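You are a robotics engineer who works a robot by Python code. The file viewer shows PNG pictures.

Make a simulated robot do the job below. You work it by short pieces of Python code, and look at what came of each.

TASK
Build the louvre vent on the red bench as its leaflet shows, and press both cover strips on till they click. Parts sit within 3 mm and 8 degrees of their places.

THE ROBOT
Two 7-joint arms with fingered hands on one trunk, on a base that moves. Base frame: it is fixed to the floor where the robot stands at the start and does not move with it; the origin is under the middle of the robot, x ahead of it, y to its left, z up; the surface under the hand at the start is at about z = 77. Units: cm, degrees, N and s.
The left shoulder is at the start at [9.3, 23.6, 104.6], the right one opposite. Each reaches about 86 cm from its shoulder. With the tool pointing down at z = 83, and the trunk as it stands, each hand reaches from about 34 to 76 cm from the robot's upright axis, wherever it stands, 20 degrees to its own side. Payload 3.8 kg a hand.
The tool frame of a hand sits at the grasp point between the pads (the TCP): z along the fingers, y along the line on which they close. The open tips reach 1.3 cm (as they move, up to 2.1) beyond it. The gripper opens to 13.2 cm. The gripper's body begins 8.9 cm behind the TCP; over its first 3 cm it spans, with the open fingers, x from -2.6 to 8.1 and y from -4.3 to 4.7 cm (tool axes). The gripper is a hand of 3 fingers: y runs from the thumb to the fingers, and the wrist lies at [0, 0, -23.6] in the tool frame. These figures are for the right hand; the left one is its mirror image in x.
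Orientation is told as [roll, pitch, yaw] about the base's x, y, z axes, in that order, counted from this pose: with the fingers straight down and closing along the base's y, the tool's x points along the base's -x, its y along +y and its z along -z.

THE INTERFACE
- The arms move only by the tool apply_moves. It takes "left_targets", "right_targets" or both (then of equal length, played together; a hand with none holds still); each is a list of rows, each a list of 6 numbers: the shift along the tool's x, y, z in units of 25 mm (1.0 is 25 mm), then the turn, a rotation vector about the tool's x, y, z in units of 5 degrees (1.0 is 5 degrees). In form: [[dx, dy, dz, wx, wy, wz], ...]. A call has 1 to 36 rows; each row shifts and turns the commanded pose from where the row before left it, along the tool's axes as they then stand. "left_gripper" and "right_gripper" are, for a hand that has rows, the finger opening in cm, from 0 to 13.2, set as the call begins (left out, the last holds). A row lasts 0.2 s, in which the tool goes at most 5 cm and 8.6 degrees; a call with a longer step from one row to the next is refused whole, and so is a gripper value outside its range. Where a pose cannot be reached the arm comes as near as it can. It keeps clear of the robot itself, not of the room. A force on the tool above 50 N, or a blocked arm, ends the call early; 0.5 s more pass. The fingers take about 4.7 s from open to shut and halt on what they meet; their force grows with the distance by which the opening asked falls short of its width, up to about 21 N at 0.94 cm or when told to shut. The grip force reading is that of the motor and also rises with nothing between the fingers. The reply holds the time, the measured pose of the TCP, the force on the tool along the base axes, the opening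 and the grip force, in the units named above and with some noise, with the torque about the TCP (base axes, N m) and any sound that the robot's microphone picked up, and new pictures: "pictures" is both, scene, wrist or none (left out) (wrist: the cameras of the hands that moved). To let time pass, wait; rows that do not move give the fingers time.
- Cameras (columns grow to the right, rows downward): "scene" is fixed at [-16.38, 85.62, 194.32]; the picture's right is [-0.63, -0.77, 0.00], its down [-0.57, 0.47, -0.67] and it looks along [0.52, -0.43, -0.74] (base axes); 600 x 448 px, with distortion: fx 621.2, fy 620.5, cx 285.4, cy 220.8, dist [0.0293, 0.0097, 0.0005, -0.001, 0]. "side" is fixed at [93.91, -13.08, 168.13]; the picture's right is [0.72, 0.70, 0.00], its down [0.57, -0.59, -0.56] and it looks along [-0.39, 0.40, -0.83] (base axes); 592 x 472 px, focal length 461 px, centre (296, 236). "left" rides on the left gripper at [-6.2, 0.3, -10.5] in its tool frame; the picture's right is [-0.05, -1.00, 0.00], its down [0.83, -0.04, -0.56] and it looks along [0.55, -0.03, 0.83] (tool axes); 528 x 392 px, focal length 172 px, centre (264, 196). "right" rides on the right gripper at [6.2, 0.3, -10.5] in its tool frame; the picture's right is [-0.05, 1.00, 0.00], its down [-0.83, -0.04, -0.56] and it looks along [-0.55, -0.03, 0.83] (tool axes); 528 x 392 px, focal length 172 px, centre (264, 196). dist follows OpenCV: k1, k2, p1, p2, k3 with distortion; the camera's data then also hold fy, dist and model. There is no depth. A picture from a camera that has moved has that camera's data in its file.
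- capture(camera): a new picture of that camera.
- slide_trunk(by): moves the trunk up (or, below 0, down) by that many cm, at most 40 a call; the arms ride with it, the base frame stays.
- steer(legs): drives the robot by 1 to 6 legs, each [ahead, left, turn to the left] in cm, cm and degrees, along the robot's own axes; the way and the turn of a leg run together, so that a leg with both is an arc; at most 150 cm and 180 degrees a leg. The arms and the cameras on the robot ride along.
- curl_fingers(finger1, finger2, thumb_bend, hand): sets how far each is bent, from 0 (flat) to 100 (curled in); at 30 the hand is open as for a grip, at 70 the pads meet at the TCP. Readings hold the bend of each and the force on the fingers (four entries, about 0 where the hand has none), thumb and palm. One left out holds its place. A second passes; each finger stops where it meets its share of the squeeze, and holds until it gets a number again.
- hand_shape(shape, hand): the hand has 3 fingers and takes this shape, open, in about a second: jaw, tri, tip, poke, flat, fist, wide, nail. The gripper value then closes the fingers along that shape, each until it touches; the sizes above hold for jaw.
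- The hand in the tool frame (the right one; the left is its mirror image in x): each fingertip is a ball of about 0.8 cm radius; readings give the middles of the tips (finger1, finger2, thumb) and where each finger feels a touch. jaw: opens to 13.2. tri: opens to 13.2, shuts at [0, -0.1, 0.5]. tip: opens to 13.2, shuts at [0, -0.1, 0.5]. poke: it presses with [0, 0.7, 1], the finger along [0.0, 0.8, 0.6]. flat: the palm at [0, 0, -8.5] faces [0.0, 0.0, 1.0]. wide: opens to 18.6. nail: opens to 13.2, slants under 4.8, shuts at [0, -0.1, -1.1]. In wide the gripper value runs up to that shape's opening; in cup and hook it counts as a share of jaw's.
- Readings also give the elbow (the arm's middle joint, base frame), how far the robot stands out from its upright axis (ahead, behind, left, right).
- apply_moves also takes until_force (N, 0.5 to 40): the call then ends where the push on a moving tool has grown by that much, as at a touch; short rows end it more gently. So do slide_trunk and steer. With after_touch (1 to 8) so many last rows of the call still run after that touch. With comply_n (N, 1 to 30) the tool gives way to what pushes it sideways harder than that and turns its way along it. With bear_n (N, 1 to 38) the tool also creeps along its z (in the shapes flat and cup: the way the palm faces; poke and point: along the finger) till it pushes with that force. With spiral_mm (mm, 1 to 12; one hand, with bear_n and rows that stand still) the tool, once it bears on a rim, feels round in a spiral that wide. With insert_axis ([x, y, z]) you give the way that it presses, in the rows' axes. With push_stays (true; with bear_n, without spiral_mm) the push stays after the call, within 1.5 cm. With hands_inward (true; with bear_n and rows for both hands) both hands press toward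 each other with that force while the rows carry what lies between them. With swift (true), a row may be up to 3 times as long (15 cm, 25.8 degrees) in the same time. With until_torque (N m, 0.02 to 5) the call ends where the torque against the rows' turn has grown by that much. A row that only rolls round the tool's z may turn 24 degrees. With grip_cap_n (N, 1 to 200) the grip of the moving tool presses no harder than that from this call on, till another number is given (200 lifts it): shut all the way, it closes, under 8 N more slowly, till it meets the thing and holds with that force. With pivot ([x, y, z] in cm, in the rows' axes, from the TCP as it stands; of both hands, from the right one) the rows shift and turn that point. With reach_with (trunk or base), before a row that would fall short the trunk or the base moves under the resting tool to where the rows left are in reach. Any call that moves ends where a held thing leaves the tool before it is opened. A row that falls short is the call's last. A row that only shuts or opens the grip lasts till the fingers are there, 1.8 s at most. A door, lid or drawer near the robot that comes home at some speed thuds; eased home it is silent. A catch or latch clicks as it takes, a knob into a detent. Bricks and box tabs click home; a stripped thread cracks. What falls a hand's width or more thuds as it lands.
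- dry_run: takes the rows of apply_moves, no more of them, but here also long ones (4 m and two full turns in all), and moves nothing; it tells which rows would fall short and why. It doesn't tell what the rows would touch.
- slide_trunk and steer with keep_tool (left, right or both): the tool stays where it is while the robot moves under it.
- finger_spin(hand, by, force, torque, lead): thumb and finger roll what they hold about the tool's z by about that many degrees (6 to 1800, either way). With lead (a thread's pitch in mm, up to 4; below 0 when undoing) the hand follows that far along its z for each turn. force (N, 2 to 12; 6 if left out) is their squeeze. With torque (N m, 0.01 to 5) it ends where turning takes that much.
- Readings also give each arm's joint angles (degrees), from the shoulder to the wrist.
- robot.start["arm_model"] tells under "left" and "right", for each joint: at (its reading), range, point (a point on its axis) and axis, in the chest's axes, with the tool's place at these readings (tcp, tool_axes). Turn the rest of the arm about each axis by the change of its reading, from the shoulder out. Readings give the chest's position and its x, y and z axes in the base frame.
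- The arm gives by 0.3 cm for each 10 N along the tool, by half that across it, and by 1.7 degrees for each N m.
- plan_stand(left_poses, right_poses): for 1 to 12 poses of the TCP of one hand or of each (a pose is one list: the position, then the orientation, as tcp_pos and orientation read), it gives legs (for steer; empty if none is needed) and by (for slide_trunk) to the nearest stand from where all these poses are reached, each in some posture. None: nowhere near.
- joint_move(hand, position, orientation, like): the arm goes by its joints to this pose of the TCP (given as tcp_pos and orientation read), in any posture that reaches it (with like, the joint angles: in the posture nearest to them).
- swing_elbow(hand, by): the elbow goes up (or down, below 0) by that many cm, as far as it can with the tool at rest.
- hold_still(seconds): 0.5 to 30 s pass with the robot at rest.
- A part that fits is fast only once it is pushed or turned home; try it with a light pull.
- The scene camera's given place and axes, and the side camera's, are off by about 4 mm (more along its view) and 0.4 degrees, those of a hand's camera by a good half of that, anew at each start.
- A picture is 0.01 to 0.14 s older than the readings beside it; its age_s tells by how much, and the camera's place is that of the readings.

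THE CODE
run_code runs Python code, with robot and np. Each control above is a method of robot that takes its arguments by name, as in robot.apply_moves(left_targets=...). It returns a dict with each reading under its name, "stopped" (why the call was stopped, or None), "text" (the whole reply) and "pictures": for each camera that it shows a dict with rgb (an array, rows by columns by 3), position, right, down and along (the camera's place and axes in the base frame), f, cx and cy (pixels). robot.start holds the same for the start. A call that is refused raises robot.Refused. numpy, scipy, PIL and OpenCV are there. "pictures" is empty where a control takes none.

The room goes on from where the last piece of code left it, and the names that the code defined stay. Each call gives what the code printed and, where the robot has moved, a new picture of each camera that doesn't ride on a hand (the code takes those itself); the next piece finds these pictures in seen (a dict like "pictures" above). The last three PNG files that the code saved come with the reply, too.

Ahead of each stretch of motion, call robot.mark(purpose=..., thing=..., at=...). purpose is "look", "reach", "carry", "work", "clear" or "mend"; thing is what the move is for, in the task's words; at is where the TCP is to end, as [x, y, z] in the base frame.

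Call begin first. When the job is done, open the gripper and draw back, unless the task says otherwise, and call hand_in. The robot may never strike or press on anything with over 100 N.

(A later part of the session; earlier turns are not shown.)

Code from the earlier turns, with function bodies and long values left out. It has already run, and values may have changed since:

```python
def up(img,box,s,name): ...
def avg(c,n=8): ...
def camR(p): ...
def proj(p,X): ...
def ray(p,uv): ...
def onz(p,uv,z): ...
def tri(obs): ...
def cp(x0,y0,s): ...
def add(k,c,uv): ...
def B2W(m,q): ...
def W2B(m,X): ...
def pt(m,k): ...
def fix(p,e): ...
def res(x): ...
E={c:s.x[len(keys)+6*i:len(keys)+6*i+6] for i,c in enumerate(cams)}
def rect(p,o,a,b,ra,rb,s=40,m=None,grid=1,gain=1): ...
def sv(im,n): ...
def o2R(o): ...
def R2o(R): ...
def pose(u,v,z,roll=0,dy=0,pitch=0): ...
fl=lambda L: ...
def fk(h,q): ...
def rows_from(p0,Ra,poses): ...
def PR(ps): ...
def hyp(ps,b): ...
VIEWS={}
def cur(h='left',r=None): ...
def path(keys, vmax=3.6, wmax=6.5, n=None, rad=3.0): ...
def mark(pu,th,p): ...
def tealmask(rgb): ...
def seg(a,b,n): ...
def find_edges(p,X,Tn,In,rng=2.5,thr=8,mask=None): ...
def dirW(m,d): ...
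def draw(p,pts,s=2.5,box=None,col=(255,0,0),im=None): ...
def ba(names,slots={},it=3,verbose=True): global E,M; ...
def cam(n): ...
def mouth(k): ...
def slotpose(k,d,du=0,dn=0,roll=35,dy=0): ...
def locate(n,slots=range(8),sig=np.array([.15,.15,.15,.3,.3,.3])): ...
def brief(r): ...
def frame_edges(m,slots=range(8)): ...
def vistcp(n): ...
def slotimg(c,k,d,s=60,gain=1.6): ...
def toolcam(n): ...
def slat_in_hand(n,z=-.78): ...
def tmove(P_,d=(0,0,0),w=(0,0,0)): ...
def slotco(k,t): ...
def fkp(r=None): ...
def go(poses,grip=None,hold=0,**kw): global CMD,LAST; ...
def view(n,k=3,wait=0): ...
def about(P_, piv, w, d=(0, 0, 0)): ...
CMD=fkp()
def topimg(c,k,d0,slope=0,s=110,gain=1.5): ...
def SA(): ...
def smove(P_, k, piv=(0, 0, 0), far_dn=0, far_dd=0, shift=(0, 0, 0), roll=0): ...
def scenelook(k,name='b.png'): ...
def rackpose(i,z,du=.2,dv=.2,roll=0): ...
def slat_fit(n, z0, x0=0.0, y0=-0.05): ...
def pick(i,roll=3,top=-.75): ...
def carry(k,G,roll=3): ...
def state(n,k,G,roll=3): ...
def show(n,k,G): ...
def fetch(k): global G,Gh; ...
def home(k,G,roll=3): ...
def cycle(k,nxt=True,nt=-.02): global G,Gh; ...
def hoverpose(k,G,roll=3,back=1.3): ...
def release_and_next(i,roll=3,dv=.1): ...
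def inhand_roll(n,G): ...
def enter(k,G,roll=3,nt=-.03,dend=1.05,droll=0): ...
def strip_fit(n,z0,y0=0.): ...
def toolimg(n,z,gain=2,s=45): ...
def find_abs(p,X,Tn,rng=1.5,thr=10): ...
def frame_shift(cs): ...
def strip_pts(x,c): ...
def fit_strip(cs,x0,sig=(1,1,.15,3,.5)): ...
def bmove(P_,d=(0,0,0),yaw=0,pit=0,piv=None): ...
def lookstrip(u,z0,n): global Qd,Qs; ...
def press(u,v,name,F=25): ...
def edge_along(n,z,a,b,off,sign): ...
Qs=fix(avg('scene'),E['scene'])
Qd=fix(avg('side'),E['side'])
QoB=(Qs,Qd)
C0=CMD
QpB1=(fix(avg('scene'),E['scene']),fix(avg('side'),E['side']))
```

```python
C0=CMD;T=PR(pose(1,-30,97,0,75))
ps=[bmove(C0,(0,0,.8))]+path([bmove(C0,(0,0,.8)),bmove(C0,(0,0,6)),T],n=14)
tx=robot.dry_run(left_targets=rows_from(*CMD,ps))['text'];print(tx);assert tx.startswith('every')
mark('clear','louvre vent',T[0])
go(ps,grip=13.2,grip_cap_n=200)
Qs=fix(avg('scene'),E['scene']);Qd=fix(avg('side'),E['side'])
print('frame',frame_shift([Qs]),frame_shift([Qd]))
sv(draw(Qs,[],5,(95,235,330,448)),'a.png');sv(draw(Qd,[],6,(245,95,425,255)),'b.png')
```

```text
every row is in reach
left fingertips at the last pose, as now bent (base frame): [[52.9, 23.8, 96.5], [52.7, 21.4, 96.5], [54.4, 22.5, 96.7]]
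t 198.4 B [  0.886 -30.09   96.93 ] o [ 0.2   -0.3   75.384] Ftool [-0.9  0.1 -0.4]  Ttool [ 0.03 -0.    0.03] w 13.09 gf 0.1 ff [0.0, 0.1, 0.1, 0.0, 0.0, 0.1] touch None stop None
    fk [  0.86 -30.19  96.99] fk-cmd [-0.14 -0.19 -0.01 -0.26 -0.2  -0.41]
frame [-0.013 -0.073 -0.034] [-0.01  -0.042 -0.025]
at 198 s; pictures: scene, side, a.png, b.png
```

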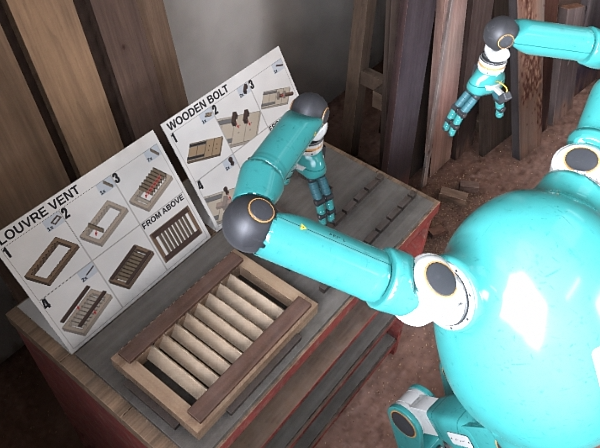

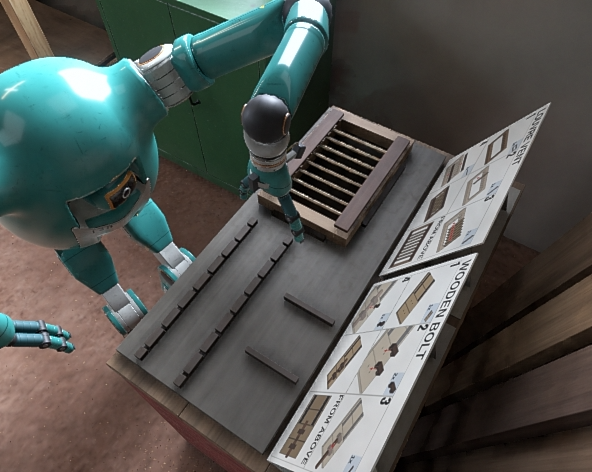

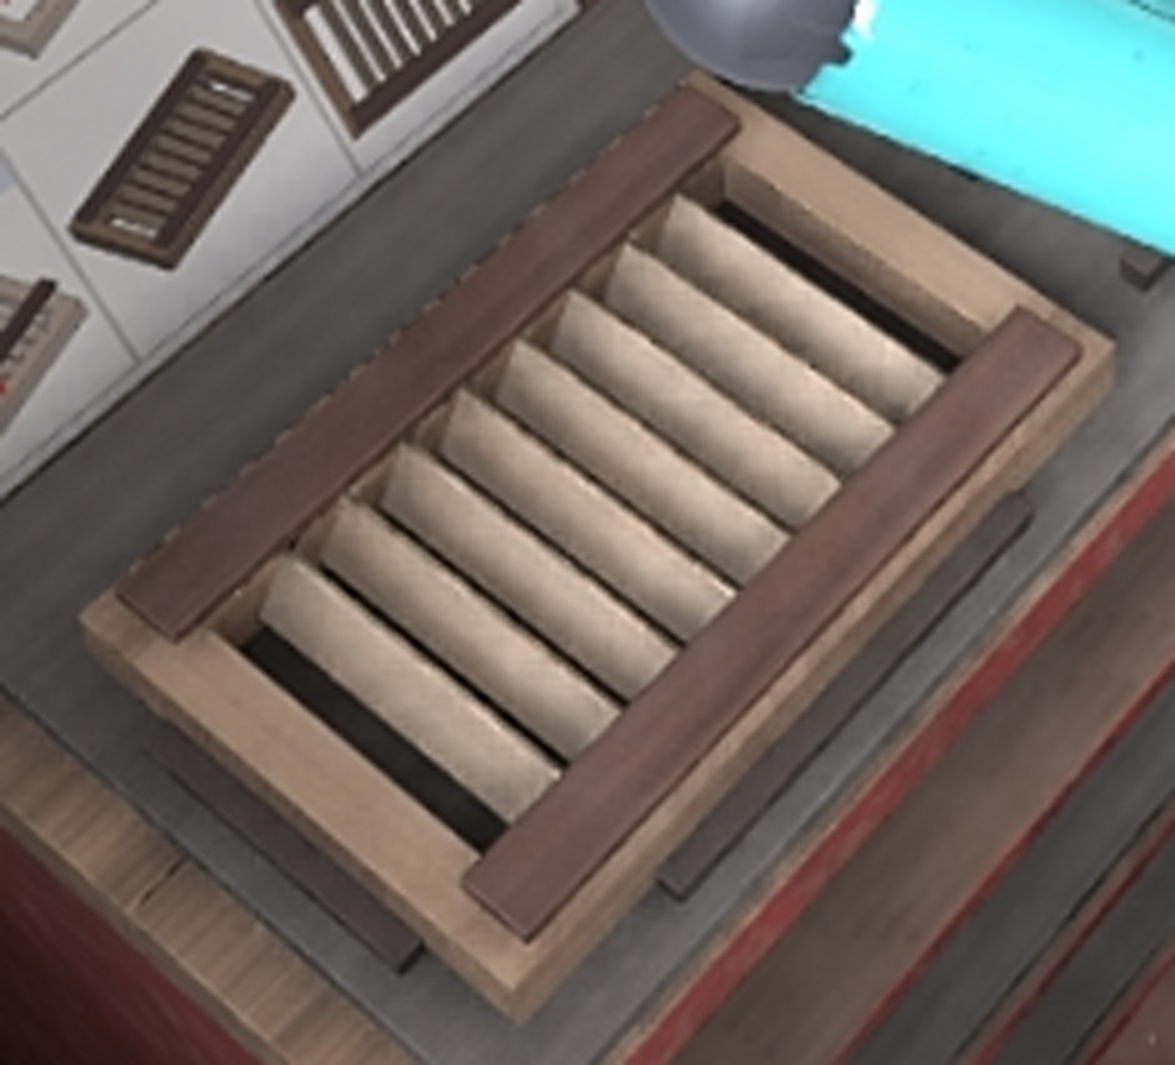

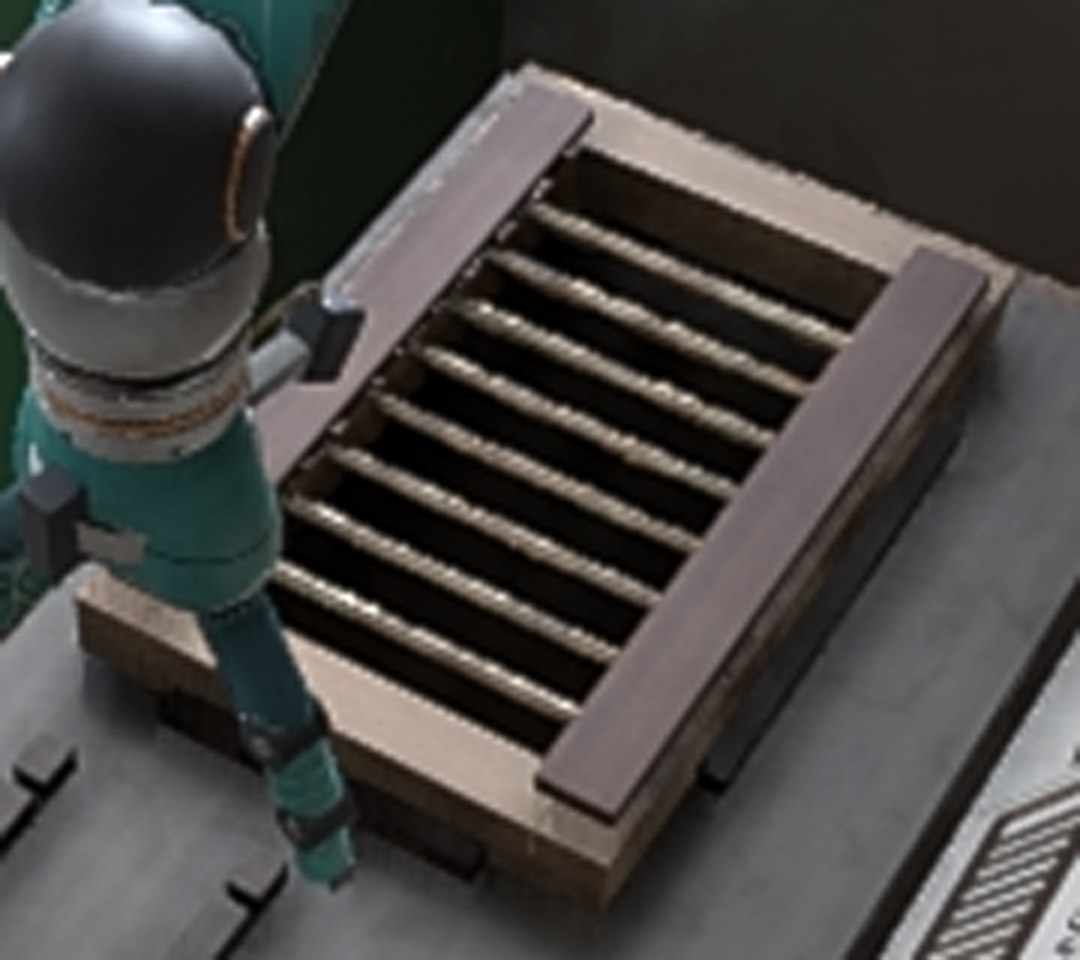

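Request:
hand_in()

```text
Handed in.
```

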